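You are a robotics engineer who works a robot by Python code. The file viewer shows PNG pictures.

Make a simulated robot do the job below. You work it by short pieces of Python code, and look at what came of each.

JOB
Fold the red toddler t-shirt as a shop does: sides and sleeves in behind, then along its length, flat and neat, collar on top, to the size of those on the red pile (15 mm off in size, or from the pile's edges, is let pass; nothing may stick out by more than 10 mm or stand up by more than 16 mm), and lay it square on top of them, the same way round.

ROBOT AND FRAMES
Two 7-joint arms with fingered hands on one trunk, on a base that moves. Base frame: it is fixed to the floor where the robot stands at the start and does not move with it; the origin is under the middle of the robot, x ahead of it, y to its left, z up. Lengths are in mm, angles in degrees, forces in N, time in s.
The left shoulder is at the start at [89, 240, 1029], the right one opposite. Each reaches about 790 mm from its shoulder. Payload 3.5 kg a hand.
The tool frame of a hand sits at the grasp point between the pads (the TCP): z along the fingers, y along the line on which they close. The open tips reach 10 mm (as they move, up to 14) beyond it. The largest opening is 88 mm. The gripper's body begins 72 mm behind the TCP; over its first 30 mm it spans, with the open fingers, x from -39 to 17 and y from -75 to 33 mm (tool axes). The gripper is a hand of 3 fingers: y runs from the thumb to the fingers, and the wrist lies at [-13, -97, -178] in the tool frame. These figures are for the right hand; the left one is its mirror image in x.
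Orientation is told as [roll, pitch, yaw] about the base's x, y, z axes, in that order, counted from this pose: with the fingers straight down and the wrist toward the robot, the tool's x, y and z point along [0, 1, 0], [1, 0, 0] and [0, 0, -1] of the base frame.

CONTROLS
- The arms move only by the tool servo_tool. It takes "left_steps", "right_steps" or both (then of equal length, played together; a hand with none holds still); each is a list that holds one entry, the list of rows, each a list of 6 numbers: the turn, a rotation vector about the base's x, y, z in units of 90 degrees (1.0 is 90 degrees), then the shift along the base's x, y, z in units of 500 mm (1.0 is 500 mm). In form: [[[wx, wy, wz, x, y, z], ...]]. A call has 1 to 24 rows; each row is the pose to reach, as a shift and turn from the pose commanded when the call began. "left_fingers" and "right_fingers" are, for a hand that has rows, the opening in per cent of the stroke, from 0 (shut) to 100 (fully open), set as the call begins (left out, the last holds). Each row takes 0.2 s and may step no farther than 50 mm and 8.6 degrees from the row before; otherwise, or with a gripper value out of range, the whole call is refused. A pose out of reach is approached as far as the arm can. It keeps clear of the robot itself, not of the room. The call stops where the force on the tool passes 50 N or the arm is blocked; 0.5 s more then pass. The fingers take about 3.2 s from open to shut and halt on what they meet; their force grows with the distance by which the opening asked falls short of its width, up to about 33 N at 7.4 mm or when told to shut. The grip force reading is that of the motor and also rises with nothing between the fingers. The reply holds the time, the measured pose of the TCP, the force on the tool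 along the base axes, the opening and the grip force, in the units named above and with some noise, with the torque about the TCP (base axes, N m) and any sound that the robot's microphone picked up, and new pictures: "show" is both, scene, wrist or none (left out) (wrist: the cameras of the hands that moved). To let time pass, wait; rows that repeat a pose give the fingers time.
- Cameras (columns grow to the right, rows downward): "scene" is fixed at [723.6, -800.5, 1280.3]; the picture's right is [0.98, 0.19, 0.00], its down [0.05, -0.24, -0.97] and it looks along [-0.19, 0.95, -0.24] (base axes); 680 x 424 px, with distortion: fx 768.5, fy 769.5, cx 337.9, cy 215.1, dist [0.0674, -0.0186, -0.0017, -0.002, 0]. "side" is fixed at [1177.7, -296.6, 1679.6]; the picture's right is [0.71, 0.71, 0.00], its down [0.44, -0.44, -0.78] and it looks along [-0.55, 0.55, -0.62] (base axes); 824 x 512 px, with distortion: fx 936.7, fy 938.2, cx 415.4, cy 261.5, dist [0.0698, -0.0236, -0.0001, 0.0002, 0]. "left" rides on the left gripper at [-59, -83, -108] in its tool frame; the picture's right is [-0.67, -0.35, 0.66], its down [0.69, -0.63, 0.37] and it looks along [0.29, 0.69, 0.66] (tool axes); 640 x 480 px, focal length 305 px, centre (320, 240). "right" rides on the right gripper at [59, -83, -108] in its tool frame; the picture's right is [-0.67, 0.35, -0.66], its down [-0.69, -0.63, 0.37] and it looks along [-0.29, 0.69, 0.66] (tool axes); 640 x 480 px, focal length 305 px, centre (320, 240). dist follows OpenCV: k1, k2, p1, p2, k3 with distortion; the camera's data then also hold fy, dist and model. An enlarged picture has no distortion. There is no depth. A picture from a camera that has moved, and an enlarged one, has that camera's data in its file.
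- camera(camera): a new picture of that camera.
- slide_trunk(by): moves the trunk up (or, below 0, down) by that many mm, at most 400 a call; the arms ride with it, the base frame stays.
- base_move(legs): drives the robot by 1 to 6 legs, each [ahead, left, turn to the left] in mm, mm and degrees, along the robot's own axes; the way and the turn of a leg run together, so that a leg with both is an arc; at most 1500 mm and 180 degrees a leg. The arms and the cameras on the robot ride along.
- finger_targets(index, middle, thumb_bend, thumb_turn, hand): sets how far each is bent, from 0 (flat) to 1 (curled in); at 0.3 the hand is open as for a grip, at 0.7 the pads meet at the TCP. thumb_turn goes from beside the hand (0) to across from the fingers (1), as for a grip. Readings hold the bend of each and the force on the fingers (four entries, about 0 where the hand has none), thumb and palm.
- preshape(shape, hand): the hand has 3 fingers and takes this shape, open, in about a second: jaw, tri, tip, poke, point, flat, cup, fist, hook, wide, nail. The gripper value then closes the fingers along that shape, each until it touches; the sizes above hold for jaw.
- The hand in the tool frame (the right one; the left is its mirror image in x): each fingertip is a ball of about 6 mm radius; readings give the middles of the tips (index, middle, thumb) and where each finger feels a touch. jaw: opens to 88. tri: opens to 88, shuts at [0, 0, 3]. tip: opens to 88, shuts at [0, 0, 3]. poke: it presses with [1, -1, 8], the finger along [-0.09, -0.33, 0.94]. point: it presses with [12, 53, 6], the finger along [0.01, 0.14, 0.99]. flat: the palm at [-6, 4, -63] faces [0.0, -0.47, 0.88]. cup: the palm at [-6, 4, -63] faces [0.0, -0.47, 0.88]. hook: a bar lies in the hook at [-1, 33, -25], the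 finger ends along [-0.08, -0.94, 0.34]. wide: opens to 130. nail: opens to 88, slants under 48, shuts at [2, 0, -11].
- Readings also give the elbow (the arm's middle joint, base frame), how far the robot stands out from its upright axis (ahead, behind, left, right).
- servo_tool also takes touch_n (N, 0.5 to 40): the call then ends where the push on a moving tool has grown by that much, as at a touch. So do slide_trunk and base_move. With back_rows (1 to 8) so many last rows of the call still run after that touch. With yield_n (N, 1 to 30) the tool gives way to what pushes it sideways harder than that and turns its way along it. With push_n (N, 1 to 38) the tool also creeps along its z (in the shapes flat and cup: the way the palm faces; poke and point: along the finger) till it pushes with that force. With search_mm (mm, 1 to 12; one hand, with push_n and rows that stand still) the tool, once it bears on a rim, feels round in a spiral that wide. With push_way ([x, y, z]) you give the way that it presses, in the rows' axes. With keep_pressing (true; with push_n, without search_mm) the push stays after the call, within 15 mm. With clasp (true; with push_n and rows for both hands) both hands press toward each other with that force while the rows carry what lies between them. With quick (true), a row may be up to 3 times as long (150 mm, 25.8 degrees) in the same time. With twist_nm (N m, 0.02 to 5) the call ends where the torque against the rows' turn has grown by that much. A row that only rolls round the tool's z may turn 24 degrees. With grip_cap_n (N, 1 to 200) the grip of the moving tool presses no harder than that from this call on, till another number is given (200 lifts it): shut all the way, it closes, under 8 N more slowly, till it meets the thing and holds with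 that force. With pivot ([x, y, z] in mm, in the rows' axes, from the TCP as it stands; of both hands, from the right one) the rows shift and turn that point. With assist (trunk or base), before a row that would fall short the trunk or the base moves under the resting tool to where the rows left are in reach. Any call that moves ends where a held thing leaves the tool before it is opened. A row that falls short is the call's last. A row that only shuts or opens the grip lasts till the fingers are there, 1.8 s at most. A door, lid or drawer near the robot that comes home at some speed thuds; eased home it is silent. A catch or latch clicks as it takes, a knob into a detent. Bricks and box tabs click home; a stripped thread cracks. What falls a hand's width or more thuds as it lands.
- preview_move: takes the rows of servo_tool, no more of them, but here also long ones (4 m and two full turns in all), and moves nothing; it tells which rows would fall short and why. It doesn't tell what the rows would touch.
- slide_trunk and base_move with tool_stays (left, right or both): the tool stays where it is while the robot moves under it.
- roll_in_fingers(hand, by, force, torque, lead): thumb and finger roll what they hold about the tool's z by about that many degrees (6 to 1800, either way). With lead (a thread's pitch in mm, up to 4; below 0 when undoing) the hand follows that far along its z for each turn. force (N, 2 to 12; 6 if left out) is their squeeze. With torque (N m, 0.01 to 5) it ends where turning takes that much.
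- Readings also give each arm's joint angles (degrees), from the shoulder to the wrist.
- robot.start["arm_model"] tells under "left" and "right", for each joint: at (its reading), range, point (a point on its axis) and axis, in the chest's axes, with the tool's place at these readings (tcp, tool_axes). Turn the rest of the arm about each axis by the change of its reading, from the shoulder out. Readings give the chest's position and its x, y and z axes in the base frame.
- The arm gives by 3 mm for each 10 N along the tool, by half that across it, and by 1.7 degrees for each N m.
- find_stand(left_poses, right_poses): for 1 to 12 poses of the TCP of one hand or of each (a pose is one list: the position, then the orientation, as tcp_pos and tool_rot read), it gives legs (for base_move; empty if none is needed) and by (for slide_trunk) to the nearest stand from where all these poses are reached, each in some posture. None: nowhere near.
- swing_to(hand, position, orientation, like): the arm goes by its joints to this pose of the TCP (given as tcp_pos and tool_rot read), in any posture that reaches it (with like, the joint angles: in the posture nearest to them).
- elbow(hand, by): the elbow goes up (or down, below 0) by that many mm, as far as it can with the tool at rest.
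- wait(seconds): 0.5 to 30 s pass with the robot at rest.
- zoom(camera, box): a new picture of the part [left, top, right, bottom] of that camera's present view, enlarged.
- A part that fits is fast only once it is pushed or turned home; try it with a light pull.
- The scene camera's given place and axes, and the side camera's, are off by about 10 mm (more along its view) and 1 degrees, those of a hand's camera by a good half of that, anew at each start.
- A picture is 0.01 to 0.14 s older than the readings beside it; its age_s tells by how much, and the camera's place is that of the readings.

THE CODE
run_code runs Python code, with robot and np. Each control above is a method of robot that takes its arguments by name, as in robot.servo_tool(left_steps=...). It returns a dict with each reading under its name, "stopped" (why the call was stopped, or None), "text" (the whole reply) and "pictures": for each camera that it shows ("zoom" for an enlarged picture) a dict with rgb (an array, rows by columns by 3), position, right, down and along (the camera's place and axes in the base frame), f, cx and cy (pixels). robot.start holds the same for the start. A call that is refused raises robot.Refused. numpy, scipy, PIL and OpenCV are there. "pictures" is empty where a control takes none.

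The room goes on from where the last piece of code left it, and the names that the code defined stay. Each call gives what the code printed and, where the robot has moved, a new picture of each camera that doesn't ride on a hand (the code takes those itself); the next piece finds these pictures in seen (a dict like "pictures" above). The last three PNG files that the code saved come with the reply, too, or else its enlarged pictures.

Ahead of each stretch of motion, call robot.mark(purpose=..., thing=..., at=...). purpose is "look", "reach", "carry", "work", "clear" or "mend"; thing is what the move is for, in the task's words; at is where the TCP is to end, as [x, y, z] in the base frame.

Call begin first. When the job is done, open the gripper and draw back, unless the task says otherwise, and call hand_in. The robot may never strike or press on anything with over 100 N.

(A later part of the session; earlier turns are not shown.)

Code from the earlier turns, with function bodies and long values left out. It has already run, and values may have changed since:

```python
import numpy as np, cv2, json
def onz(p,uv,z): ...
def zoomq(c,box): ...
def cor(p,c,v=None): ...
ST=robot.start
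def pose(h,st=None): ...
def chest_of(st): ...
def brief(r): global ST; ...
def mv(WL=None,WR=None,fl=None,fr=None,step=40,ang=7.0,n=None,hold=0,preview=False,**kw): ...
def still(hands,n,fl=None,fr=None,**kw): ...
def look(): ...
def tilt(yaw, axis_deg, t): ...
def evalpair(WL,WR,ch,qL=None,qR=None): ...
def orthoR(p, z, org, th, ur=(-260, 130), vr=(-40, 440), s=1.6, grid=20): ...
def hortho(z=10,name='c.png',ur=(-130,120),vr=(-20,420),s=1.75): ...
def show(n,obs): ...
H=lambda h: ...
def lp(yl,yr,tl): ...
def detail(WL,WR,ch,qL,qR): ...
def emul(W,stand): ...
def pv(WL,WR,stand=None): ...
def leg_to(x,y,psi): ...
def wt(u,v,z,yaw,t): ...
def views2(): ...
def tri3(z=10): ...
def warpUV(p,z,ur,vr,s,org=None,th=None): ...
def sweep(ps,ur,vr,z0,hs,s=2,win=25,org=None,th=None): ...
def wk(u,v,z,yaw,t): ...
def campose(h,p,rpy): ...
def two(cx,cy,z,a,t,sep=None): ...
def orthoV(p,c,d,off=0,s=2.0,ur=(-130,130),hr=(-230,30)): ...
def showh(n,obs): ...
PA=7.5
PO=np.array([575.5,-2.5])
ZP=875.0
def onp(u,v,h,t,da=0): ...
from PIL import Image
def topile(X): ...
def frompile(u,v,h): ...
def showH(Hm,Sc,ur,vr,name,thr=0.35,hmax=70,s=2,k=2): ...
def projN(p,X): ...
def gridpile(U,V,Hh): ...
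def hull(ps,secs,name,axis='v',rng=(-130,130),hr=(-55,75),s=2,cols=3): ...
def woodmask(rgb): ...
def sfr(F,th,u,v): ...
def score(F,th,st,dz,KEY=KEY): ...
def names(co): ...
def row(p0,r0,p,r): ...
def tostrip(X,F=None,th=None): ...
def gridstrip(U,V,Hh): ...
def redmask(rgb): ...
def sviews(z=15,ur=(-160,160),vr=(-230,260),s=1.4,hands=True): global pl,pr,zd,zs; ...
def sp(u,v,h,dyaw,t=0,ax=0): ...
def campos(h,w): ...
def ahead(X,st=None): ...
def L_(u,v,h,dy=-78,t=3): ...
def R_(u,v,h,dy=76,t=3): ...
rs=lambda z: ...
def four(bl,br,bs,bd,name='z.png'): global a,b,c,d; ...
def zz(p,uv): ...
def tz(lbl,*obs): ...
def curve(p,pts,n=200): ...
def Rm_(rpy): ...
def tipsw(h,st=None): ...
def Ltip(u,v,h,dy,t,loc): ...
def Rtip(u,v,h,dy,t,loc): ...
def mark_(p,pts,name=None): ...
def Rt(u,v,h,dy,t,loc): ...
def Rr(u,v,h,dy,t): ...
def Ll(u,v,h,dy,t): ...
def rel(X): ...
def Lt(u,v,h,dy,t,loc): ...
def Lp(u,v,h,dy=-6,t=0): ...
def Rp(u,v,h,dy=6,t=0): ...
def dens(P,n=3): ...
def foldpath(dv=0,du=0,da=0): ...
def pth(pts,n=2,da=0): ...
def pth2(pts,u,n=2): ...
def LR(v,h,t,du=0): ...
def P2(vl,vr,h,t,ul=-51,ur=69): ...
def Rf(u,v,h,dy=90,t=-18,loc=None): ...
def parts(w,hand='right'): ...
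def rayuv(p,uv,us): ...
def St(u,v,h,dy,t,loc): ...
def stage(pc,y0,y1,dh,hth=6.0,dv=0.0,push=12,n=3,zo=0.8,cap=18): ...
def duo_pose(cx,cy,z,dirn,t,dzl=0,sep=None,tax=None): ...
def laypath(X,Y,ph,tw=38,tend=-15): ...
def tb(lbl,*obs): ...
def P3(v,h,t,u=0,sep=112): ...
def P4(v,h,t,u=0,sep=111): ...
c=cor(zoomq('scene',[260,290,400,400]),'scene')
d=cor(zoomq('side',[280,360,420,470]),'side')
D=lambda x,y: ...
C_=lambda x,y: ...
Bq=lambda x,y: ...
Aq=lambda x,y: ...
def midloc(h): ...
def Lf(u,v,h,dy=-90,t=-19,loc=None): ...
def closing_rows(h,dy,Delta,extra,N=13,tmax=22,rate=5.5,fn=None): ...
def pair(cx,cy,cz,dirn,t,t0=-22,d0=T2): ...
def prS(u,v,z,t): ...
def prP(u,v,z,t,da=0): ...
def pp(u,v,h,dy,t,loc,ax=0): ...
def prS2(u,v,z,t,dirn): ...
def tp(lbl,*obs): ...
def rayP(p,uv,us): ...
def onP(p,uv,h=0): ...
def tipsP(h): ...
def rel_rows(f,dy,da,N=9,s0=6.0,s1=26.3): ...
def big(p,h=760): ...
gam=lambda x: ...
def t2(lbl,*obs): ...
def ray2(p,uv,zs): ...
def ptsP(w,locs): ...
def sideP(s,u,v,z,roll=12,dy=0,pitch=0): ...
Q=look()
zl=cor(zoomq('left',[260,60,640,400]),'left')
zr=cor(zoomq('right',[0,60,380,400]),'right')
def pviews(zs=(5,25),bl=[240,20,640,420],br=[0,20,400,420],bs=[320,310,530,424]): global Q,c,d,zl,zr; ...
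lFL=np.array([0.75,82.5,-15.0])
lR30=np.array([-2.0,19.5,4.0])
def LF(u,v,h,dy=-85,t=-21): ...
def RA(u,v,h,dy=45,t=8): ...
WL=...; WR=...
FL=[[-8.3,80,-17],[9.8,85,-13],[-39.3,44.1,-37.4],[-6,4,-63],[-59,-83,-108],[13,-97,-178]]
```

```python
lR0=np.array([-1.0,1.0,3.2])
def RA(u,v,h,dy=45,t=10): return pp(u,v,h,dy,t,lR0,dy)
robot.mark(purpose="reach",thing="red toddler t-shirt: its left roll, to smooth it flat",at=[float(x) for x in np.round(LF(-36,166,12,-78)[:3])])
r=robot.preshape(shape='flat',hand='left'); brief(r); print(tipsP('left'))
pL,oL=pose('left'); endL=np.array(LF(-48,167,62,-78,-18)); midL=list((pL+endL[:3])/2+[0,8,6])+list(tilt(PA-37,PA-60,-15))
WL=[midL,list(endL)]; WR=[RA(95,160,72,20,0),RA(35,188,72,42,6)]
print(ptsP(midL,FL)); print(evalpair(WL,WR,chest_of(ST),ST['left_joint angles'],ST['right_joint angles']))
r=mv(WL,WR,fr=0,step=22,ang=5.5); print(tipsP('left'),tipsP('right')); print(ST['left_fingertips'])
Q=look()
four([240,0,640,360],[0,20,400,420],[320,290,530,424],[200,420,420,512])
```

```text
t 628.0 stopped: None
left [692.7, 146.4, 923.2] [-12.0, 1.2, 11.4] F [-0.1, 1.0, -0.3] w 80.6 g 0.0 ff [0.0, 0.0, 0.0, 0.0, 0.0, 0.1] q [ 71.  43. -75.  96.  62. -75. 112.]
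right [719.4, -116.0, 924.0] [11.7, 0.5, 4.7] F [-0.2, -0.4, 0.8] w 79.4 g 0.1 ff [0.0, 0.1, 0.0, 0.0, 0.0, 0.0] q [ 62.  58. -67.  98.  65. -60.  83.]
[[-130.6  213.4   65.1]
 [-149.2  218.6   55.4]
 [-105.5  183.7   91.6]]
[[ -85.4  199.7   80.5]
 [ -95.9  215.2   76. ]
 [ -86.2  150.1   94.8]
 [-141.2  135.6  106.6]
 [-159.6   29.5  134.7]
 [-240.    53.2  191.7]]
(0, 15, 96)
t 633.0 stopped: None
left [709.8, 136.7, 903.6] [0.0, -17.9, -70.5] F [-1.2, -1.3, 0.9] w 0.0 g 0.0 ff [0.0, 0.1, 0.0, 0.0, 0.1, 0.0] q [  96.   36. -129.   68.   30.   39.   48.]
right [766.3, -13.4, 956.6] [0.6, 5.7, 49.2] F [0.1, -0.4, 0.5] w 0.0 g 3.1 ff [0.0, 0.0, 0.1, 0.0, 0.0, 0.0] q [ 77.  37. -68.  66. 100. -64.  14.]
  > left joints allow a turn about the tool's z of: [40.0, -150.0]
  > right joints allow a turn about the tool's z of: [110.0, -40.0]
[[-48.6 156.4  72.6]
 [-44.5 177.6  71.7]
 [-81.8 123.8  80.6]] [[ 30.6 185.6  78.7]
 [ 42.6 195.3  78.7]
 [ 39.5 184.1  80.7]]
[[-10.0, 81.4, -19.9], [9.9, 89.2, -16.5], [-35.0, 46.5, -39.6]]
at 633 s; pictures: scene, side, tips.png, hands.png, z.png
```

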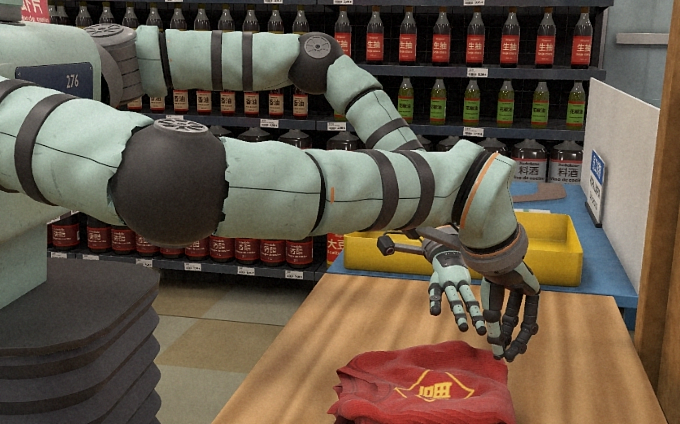

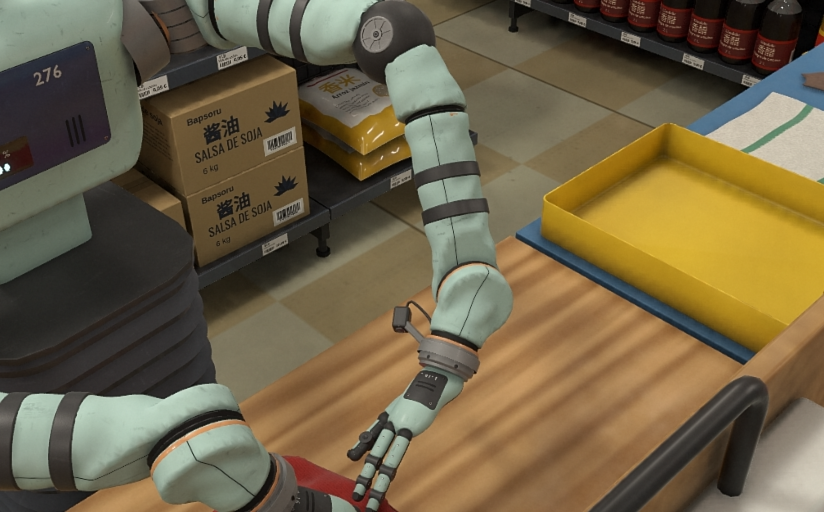

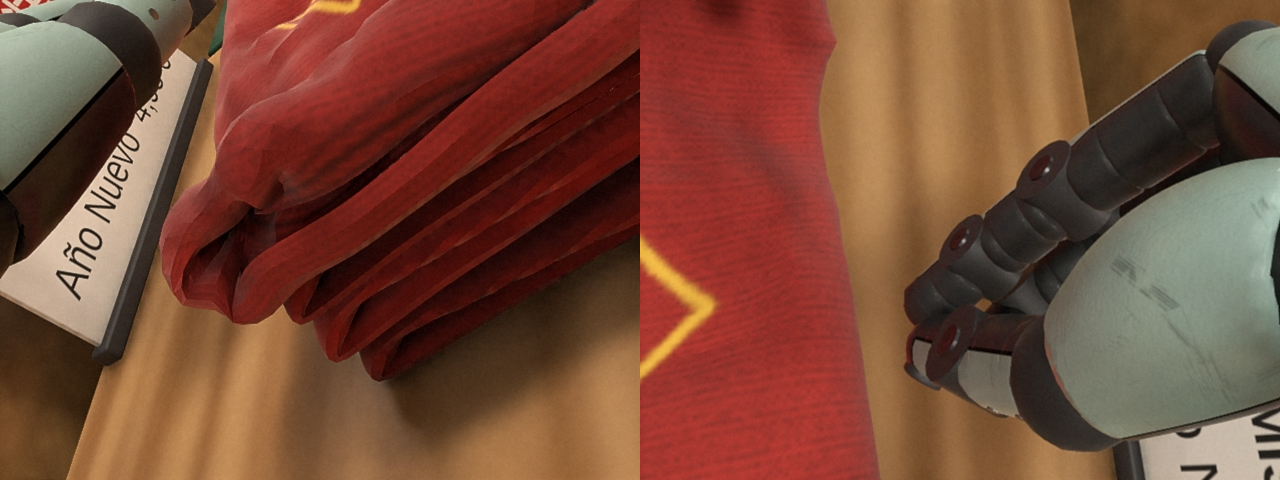

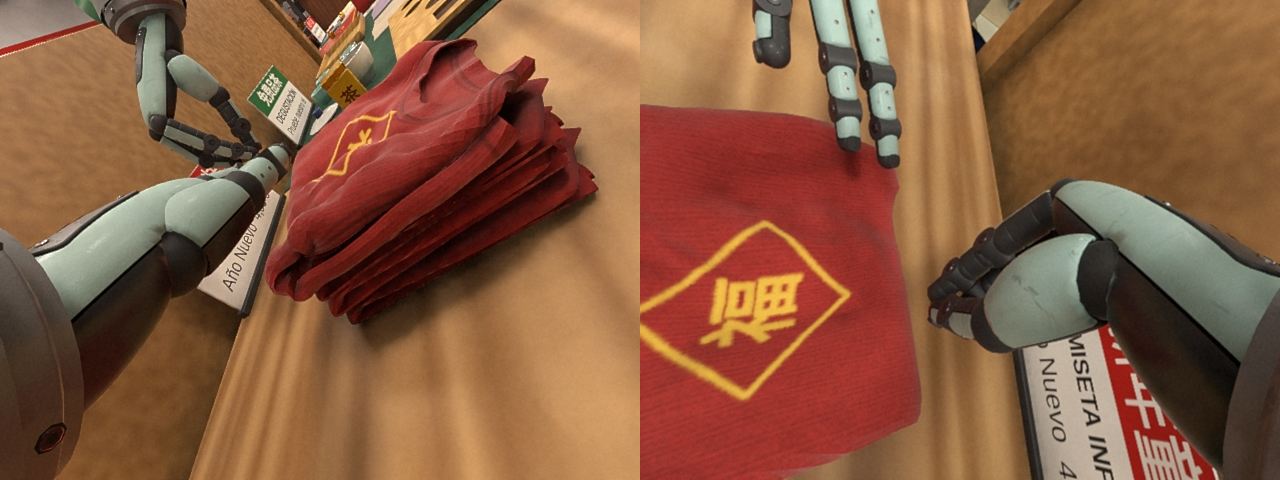

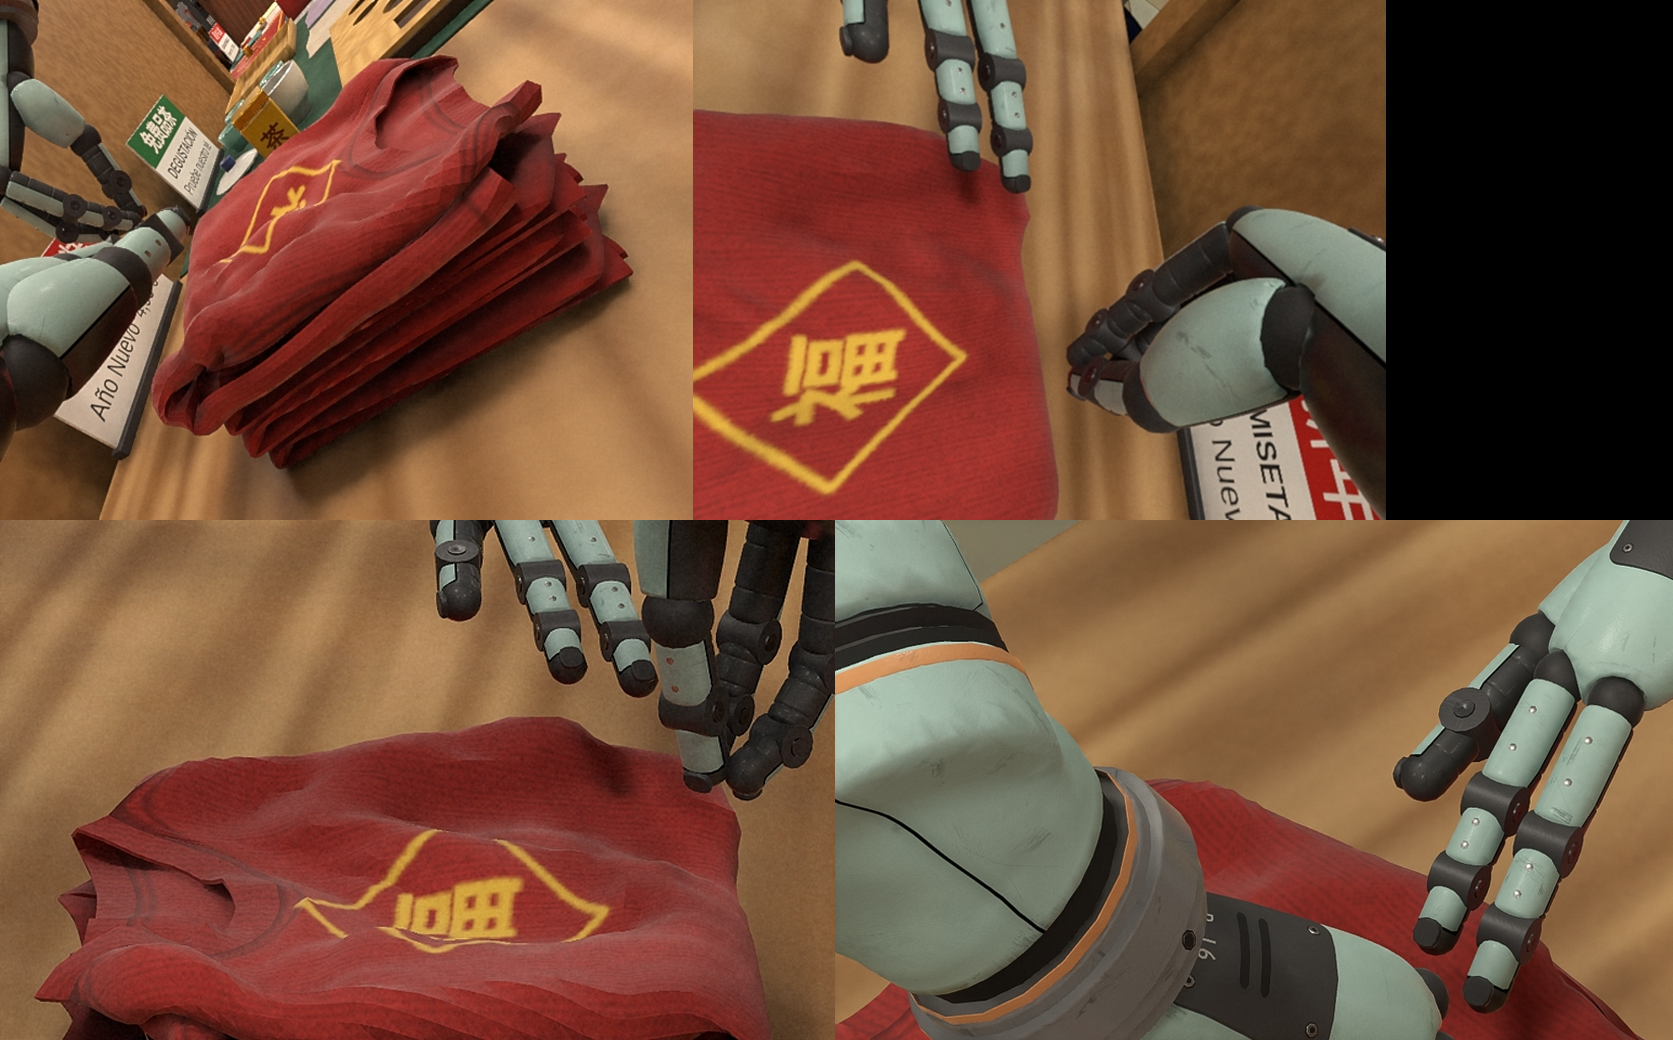

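```python
pl_=cor(Q['left'],'left'); print(topile(pl_['position']))
def fromtips(x,y): return (200+x*260/640,170+y*195/480)
def rayU(p,uv,us):
    A=topile(onz(p,uv,ZP-50)); C=topile(p['position'])
    return [tuple(int(round(x)) for x in C+(A-C)*(u-C[0])/(A[0]-C[0])) for u in us]
for nm,uv in [('bottom shirt corner',(378,378)),('bottom far',(361,358)),('mid corner',(335,360)),('mid far',(315,325)),('top corner',(303,322)),('top far',(284,305)),('packet far',(162,250)),('packet far low',(185,308)),('packet low corner',(240,323)),('hump',(235,122)),('fold top',(195,185))]:
    print(nm,rayU(pl_,fromtips(*uv),[-88,-82,-70]))
```

```text
[-226.2   63.6  108.5]
bottom shirt corner [(-88, 186, -41), (-82, 191, -47), (-70, 202, -60)]
bottom far [(-88, 183, -30), (-82, 188, -36), (-70, 198, -48)]
mid corner [(-88, 189, -25), (-82, 194, -31), (-70, 205, -42)]
mid far [(-88, 182, -10), (-82, 187, -15), (-70, 197, -25)]
top corner [(-88, 183, -6), (-82, 188, -11), (-70, 199, -21)]
top far [(-88, 182, 2), (-82, 187, -2), (-70, 197, -11)]
packet far [(-88, 188, 40), (-82, 194, 37), (-70, 204, 31)]
packet far low [(-88, 202, 21), (-82, 208, 17), (-70, 220, 10)]
packet low corner [(-88, 196, 6), (-82, 202, 2), (-70, 213, -7)]
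hump [(-88, 144, 52), (-82, 148, 50), (-70, 155, 45)]
fold top [(-88, 165, 47), (-82, 170, 45), (-70, 178, 39)]
at 633 s; pictures: none, as the robot has not moved
```

```python
lFL=midloc('left')
WL=[LF(-45,170,44,-78,-20),LF(-40,168,22,-78,-21),LF(-38,164,12,-78,-21),LF(-35,148,11,-78,-21)]
robot.mark(purpose="work",thing="red toddler t-shirt: press and smooth its left side",at=[float(x) for x in np.round(LF(-30,10,8,-78)[:3])])
r=mv(WL,None,step=7,ang=4); print(tipsP('left'))
Q=look()
four([240,0,640,360],[0,20,400,420],[320,290,530,424],[200,420,420,512])
pl_=cor(Q['left'],'left'); pr_=cor(Q['right'],'right')
Image.fromarray(np.hstack([gam(np.array(orthoR(pr_,ZP+z,np.array(PO[:2],float),PA,(-130,130),(-10,240),2.2,10))) for z in (8,22)])).save('o.png')
```

```text
t 636.2 stopped: None
left [693.0, 120.4, 844.8] [-0.1, -21.0, -70.6] F [0.7, -0.3, 0.2] w 0.0 g 0.0 ff [0.0, 0.1, 0.0, 0.0, 0.0, 0.0] q [  85.   33. -123.   64.   31.   37.   40.]
right [765.7, -13.4, 956.0] [0.6, 5.7, 49.2] F [0.4, -0.3, 1.1] w 0.0 g 3.1 ff [0.1, 0.0, 0.0, 0.0, 0.0, 0.0] q [ 77.  37. -68.  66. 100. -63.  14.]
  > left joints allow a turn about the tool's z of: [40.0, -30.0]
[[-38.1 137.   18. ]
 [-32.5 157.1  18. ]
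 [-70.2 106.6  24.4]]
at 638 s; pictures: scene, side, hands.png, z.png, o.png
```

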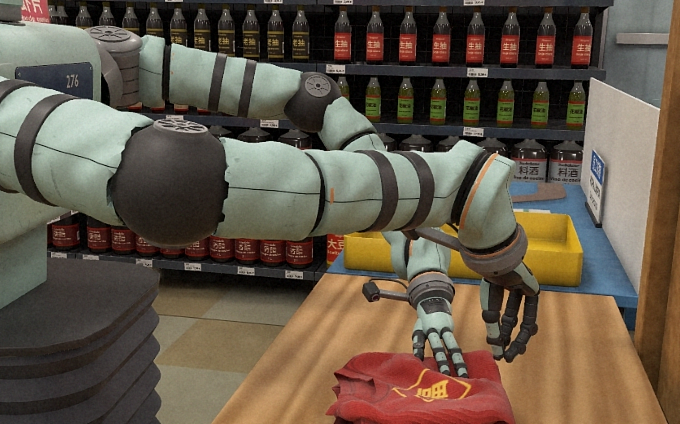

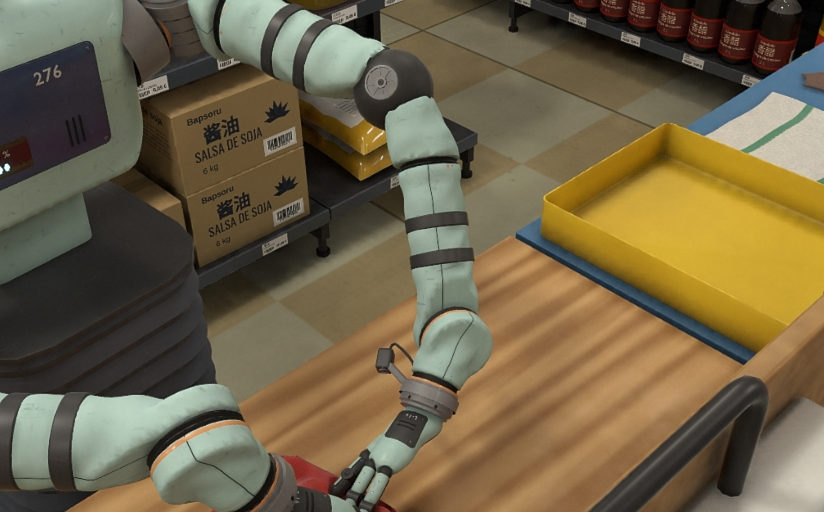

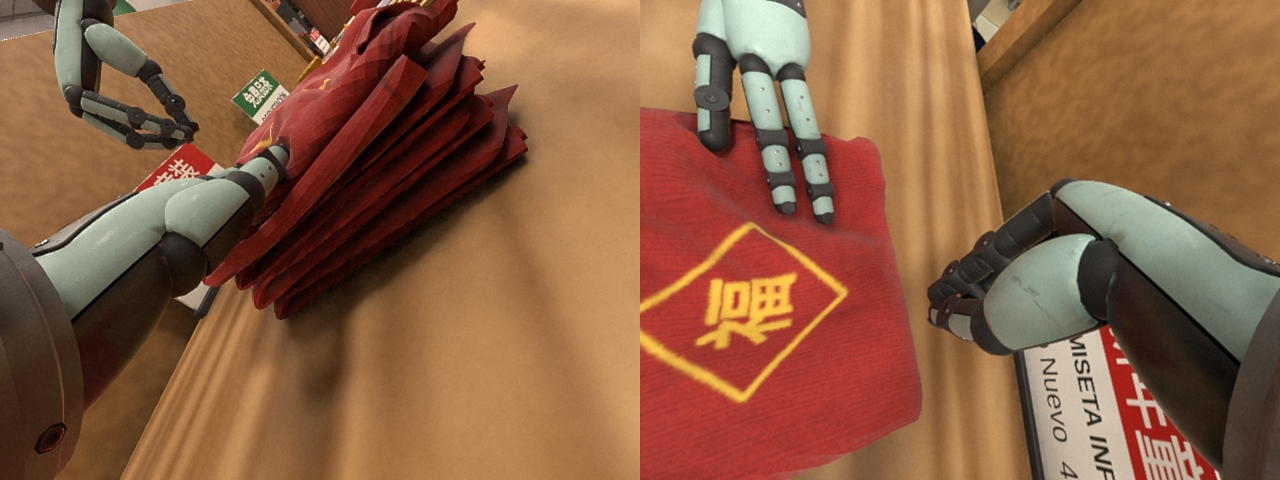

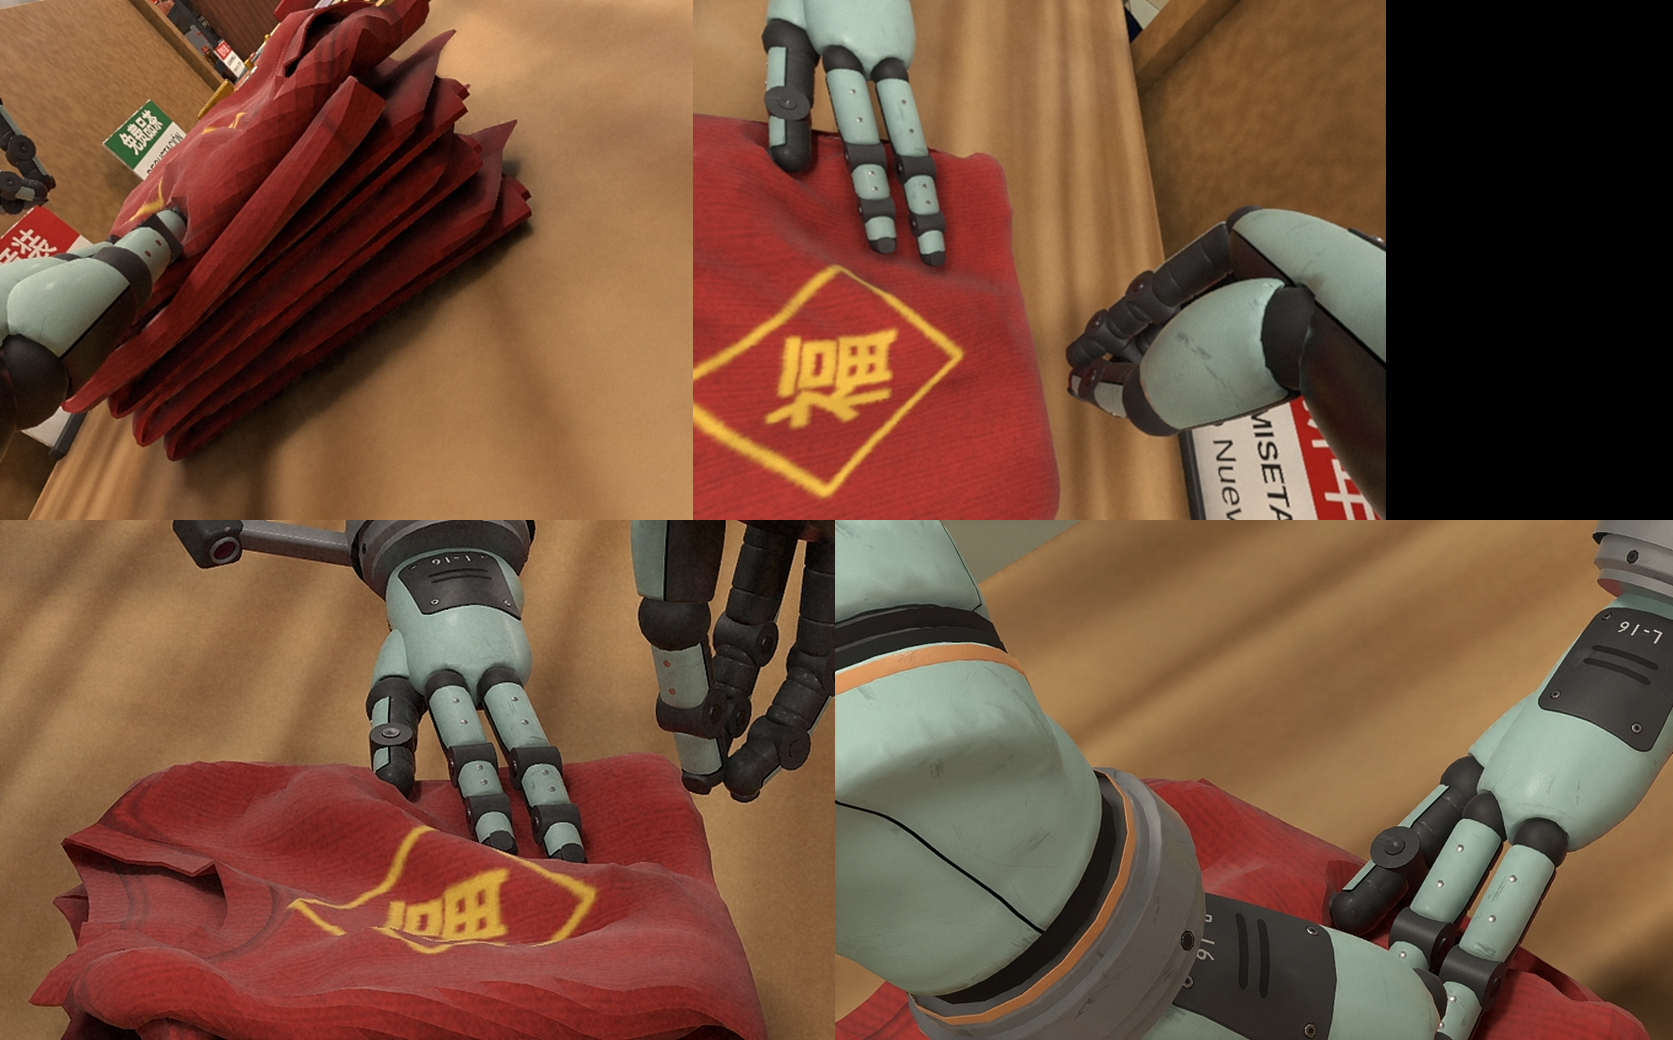

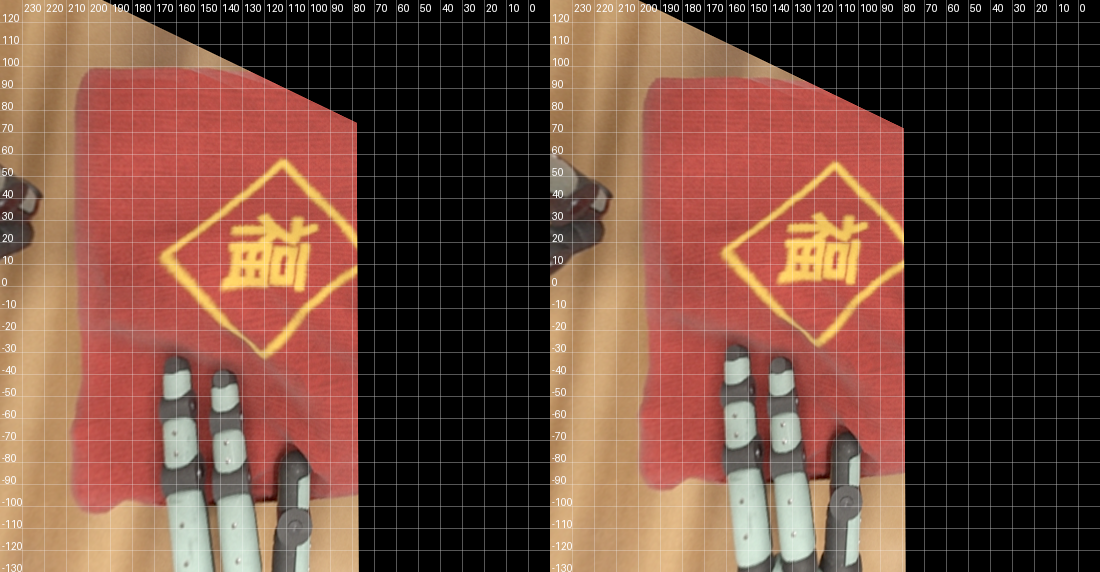

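```python
lR0=np.array(ST['right_fingertips']).mean(0); print(lR0)
WL=[LF(-35,144,11,-78,-21),LF(-34,140,10,-78,-21),LF(-34,140,10,-78,-21)]
WR=[RA(-25,190,62,45,9),RA(-57,184,38,45,10),RA(-58,179,10,45,10)]
print(evalpair(WL,WR,chest_of(ST),ST['left_joint angles'],ST['right_joint angles']))
r=mv(WL,WR,step=14,ang=4)
r=still(['right'],5,push_n=6,keep_pressing=True); print(tipsP('left'),tipsP('right'))
Q=look()
four([240,0,640,360],[0,20,400,420],[320,290,530,424],[200,420,420,512])
```

```text
[-1.8        -0.53333333  2.3       ]
(0, 28, 26)
t 643.9 stopped: None
left [685.6, 119.4, 843.1] [-0.2, -21.0, -70.6] F [-0.6, -0.7, 1.1] w 0.0 g 0.1 ff [0.0, 0.0, 0.1, 0.0, 0.1, 0.0] q [  84.   34. -122.   66.   31.   35.   39.]
right [744.6, 80.9, 893.1] [-0.2, 10.1, 52.6] F [2.2, 0.4, 1.5] w 0.0 g 18.4 ff [0.0, 0.0, 0.1, 0.0, 0.0, 0.0] q [ 79.  18. -73.  48.  98. -61.  13.]
  > left joints allow a turn about the tool's z of: [50.0, -130.0]
  > right joints allow a turn about the tool's z of: [80.0, -20.0]
t 645.2 stopped: None
left [685.6, 119.4, 843.1] [-0.2, -21.0, -70.6] F [-0.7, -0.7, 1.0] w 0.0 g 0.1 ff [0.0, 0.0, 0.1, 0.0, 0.0, 0.0] q [  84.   34. -122.   66.   31.   35.   39.]
right [744.5, 80.0, 888.7] [-0.1, 10.0, 52.6] F [1.8, 0.7, 1.7] w 0.0 g 18.6 ff [0.0, 0.0, 0.0, 0.1, 0.0, 0.0] q [ 78.  18. -73.  48.  97. -60.  12.]
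  > right joints allow a turn about the tool's z of: [80.0, -20.0]
[[-38.1 129.5  16.3]
 [-32.5 149.6  16.3]
 [-70.3  99.2  22.7]] [[-63.  174.6  10.8]
 [-52.5 182.8  11.5]
 [-57.6 177.4  12.9]]
at 647 s; pictures: scene, side, tips.png, hands.png, z.png
```

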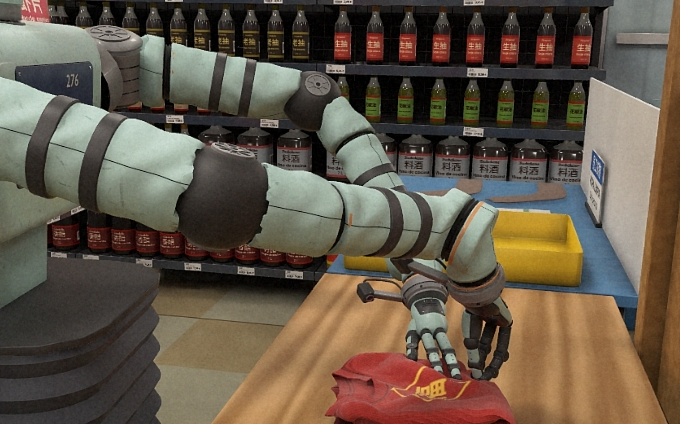

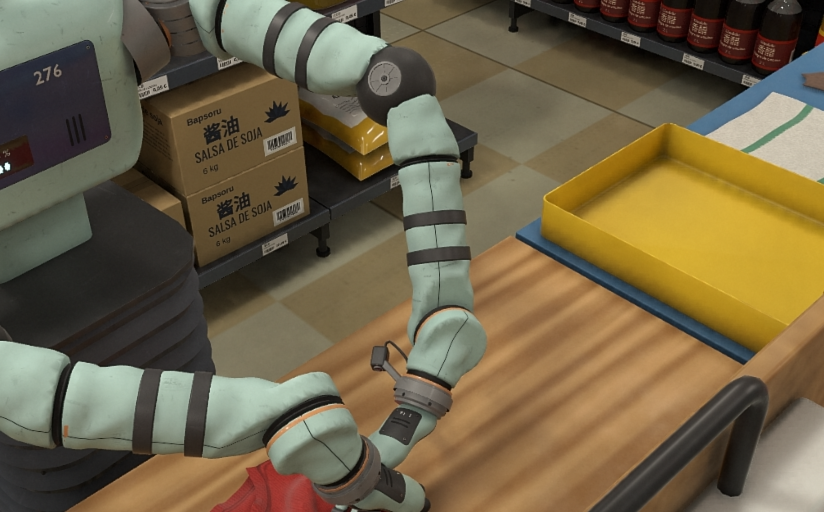

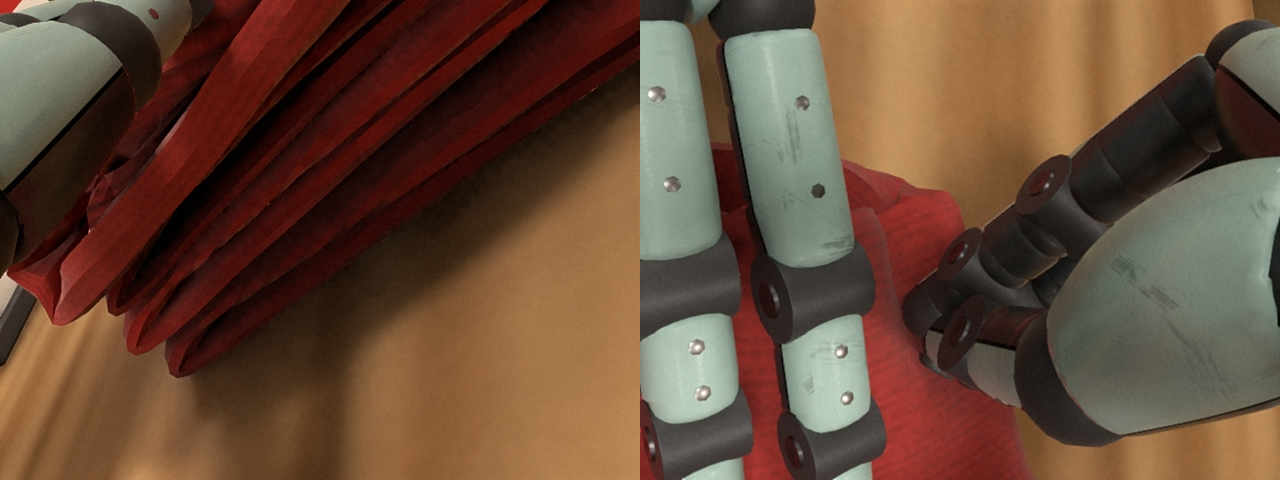

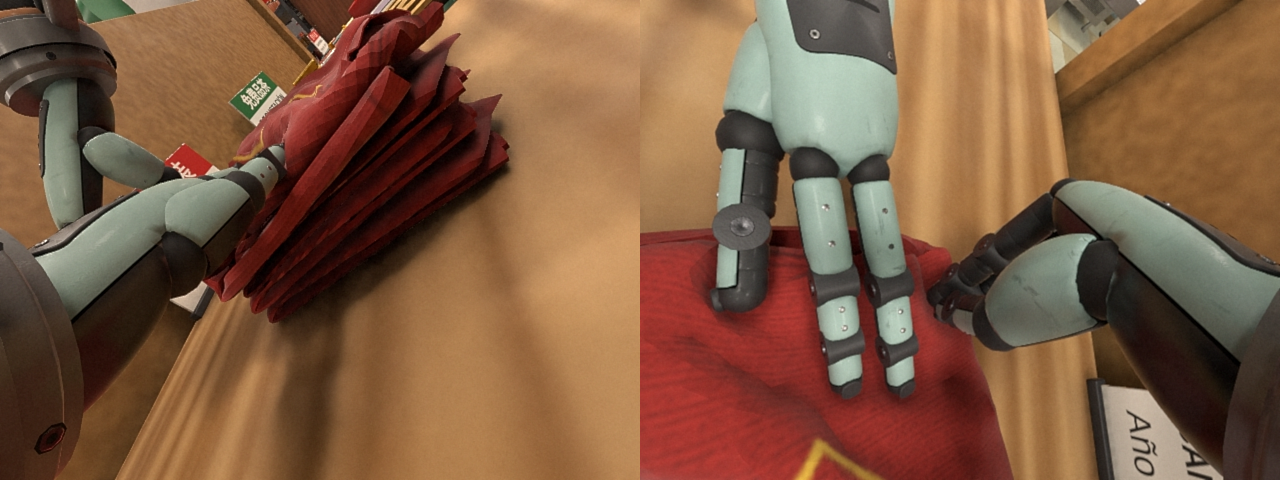

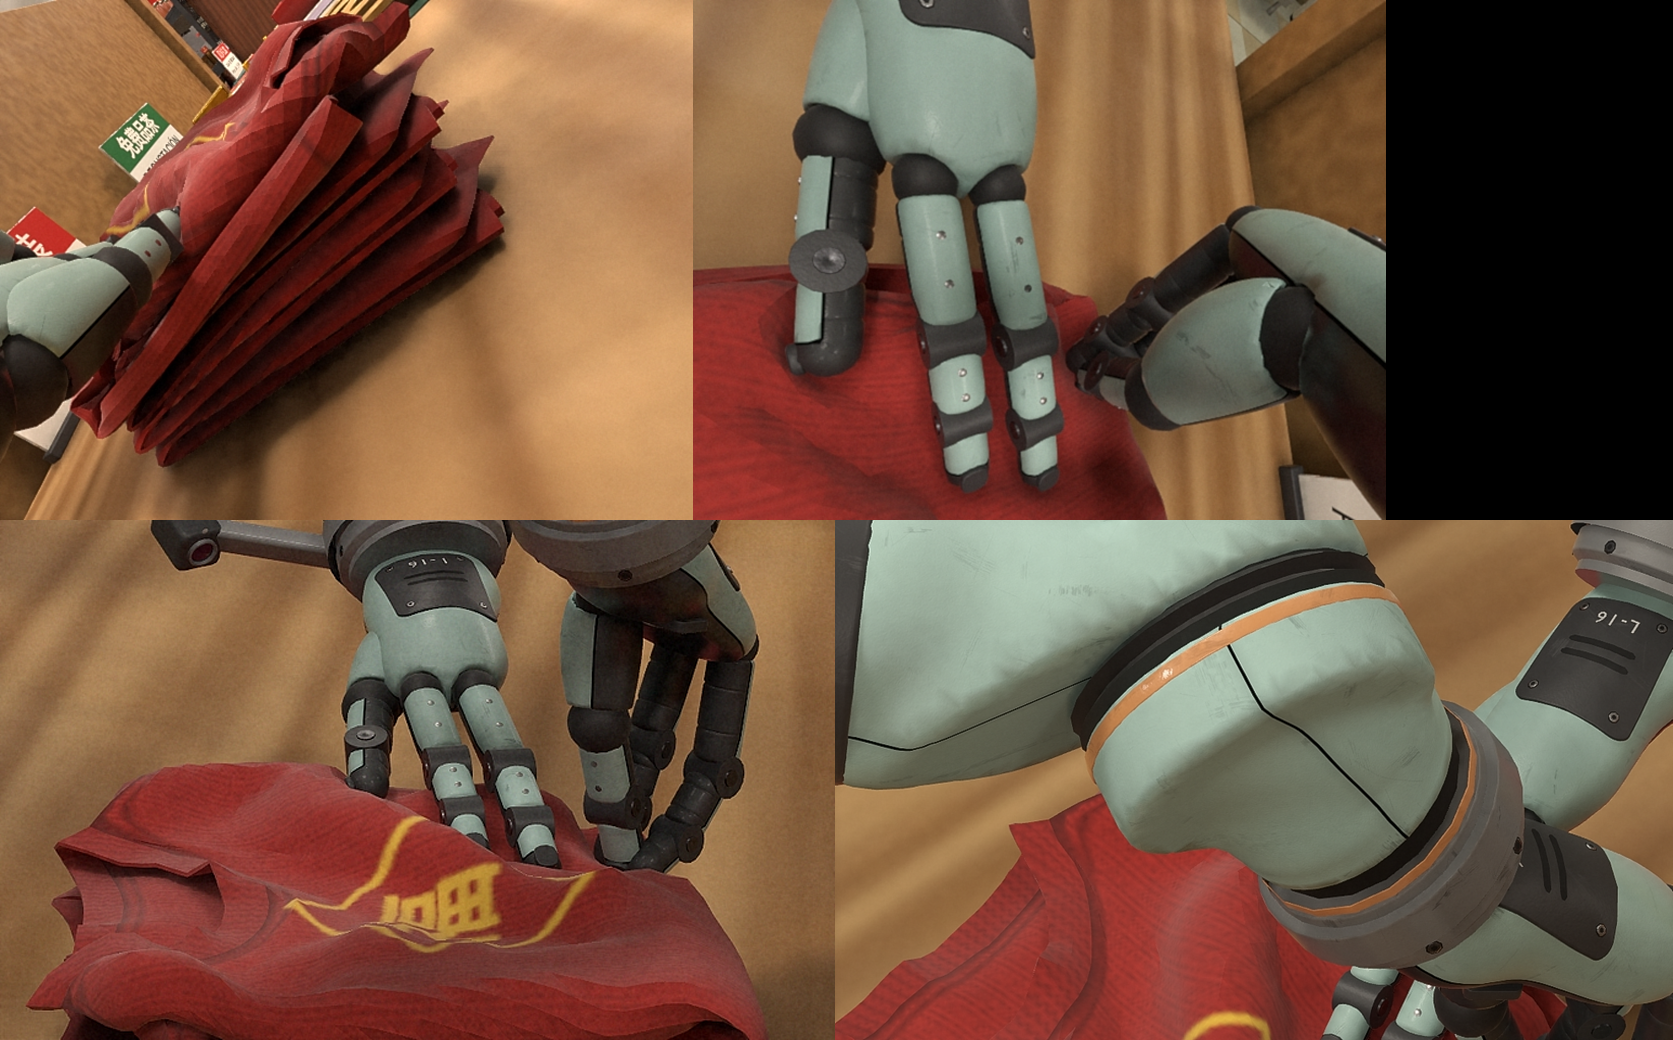

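```python
r=still(['right'],4,push_n=7,keep_pressing=True); print(tipsP('right'))
if ST['right_contact_force'][2]>4:
    WL=[LF(-34,110,9.5,-78,-21),LF(-33,70,9,-78,-21),LF(-30,35,8,-78,-21)]
    r=mv(WL,None,step=10,ang=4); print(tipsP('left'),tipsP('right'))
Q=look()
four([200,0,600,360],[0,20,400,420],[310,290,530,424],[200,420,420,512])
```

```text
t 649.1 stopped: None
left [685.6, 119.4, 843.1] [-0.1, -21.0, -70.7] F [-0.9, -0.6, 0.8] w 0.0 g 0.0 ff [0.0, 0.0, 0.0, 0.1, 0.0, 0.0] q [  84.   34. -122.   66.   31.   35.   39.]
right [743.1, 77.8, 872.4] [-0.2, 10.0, 52.6] F [1.6, 1.9, 2.6] w 0.0 g 17.7 ff [0.0, 0.0, 0.0, 0.1, 0.1, 0.0] q [ 77.  17. -73.  47.  96. -59.  10.]
  > right joints allow a turn about the tool's z of: [80.0, -20.0]
[[-61.  172.9  -5.5]
 [-50.5 181.1  -4.8]
 [-55.6 175.8  -3.4]]
at 649 s; pictures: scene, side, tips.png, hands.png, z.png
```

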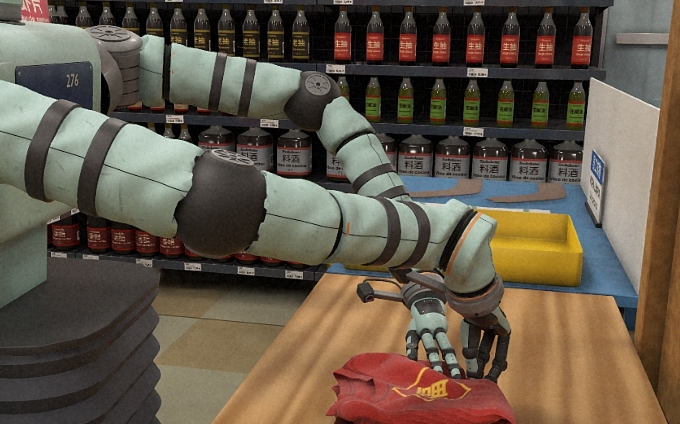

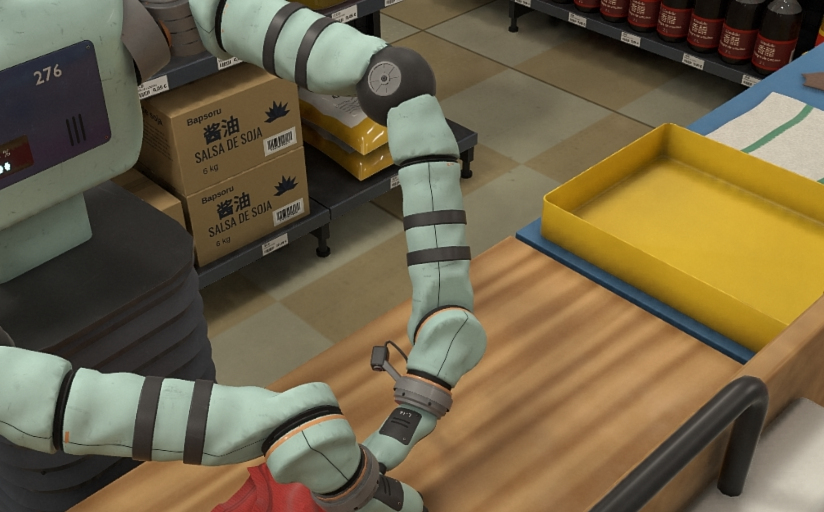

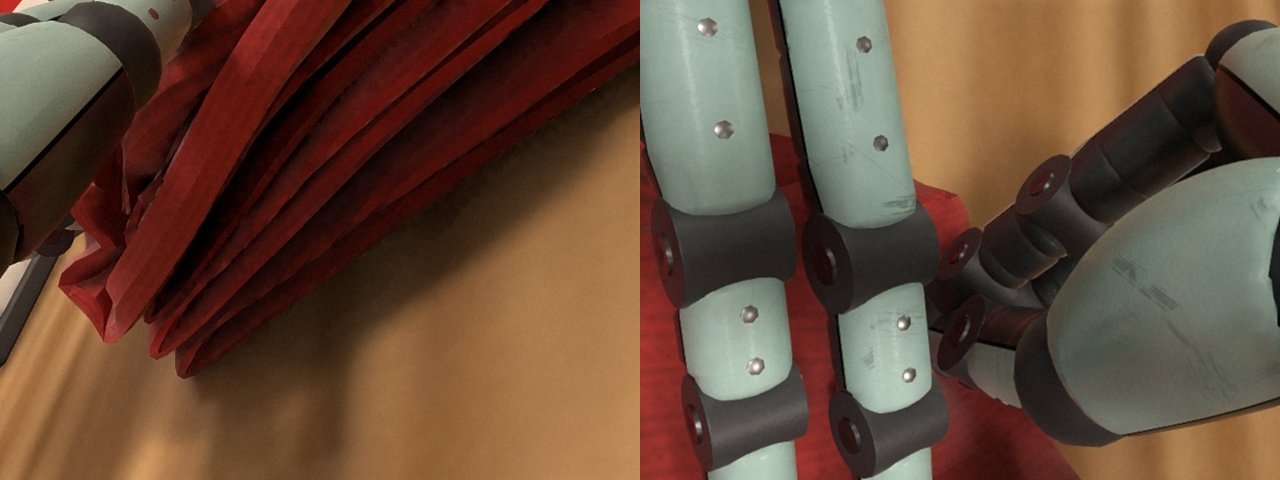

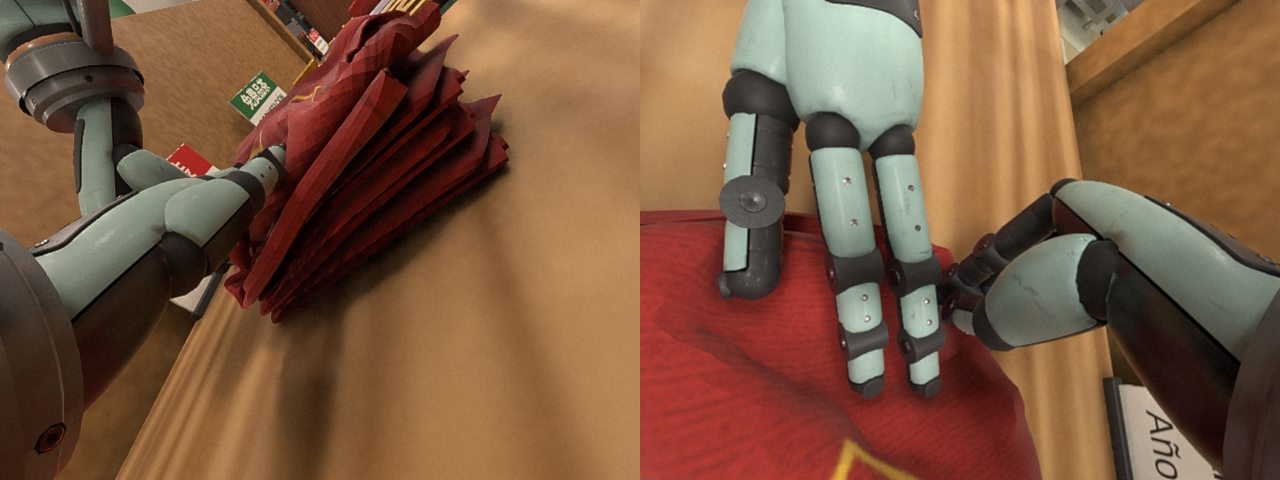

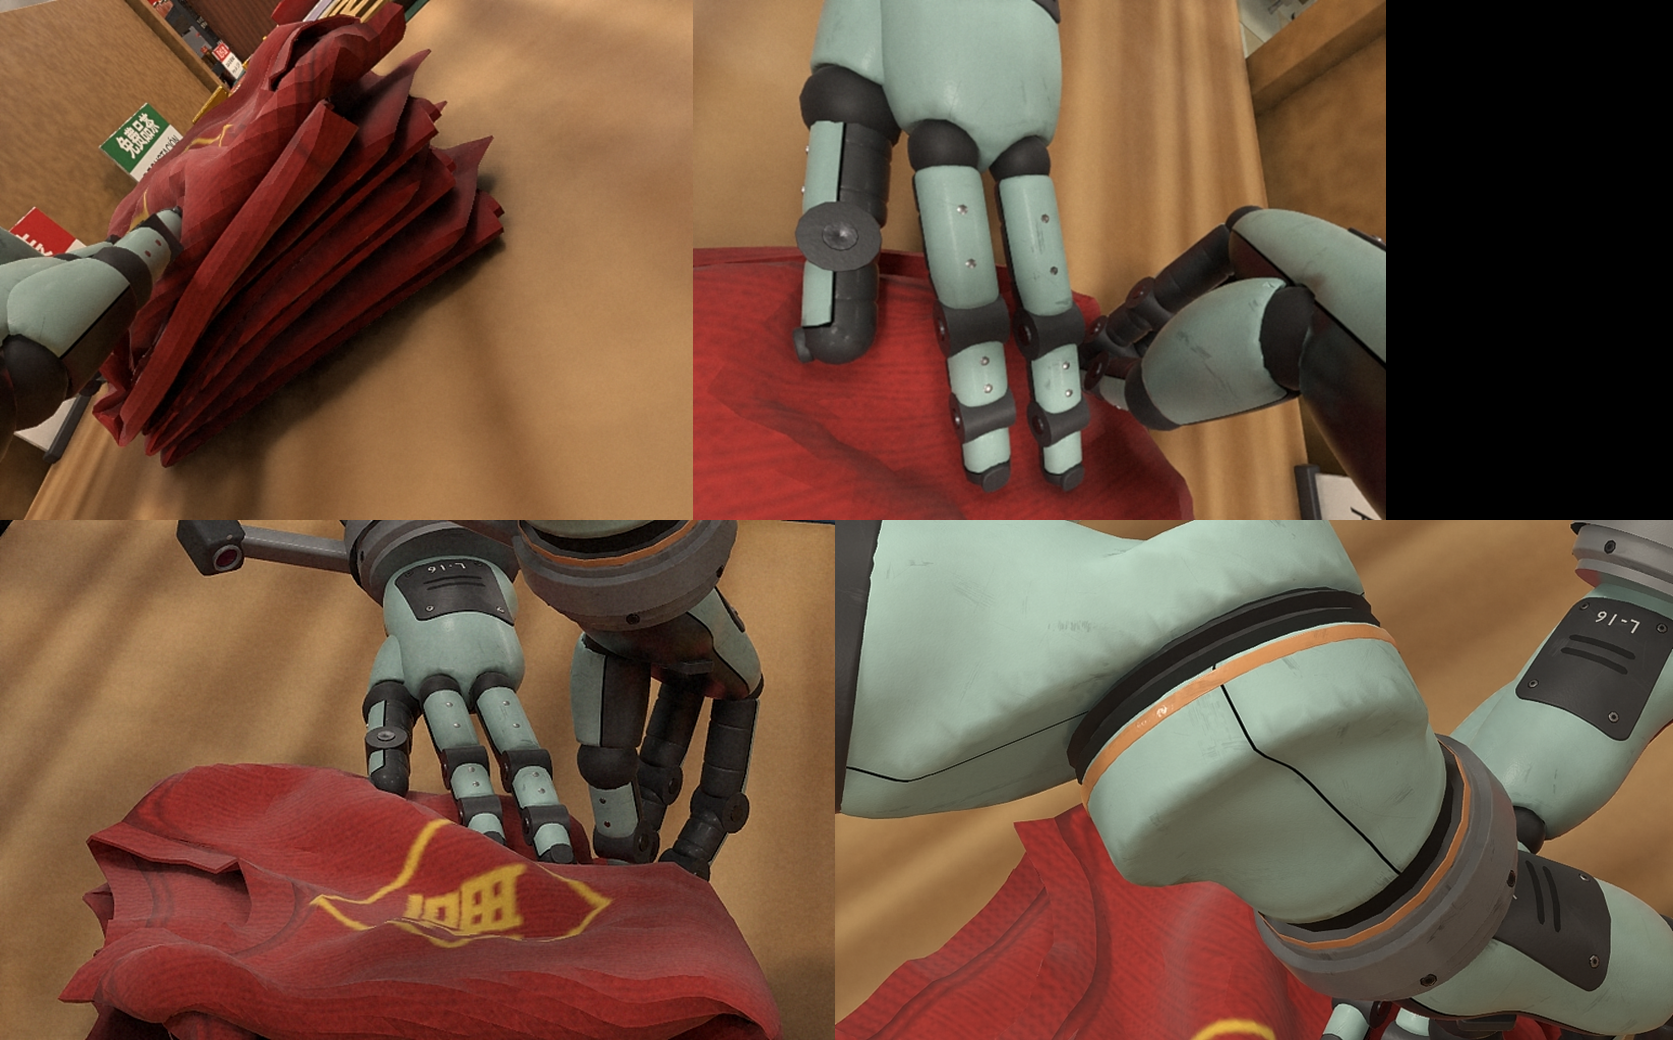

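```python
curR=list(np.concatenate(pose('right')))
WL=[LF(-34,115,7,-78,-21),LF(-33,70,6,-78,-21),LF(-30,32,6,-78,-21)]
r=mv(WL,[curR]*3,step=10,ang=4); print(tipsP('left'),tipsP('right'))
Q=look()
four([100,0,500,360],[0,20,400,420],[310,290,530,424],[200,420,420,512])
```

```text
t 653.1 stopped: None
left [579.6, 99.2, 839.6] [0.3, -21.1, -70.3] F [0.3, -0.8, 0.3] w 0.0 g 0.1 ff [0.1, 0.0, 0.0, 0.0, 0.0, 0.0] q [  71.   48. -102.   97.   40.    7.   27.]
right [741.9, 77.5, 870.9] [-0.2, 10.0, 52.6] F [1.6, 1.7, 2.4] w 0.0 g 17.6 ff [0.0, 0.0, 0.0, 0.0, 0.0, 0.1] q [ 76.  17. -73.  47.  96. -59.  11.]
  > left joints allow a turn about the tool's z of: [130.0, -110.0]
  > right joints allow a turn about the tool's z of: [80.0, -20.0]
[[-32.   22.   12.9]
 [-26.5  42.1  13. ]
 [-63.9  -8.7  19. ]] [[-60.9 171.7  -7. ]
 [-50.3 179.9  -6.3]
 [-55.4 174.5  -4.9]]
at 655 s; pictures: scene, side, tips.png, hands.png, z.png
```

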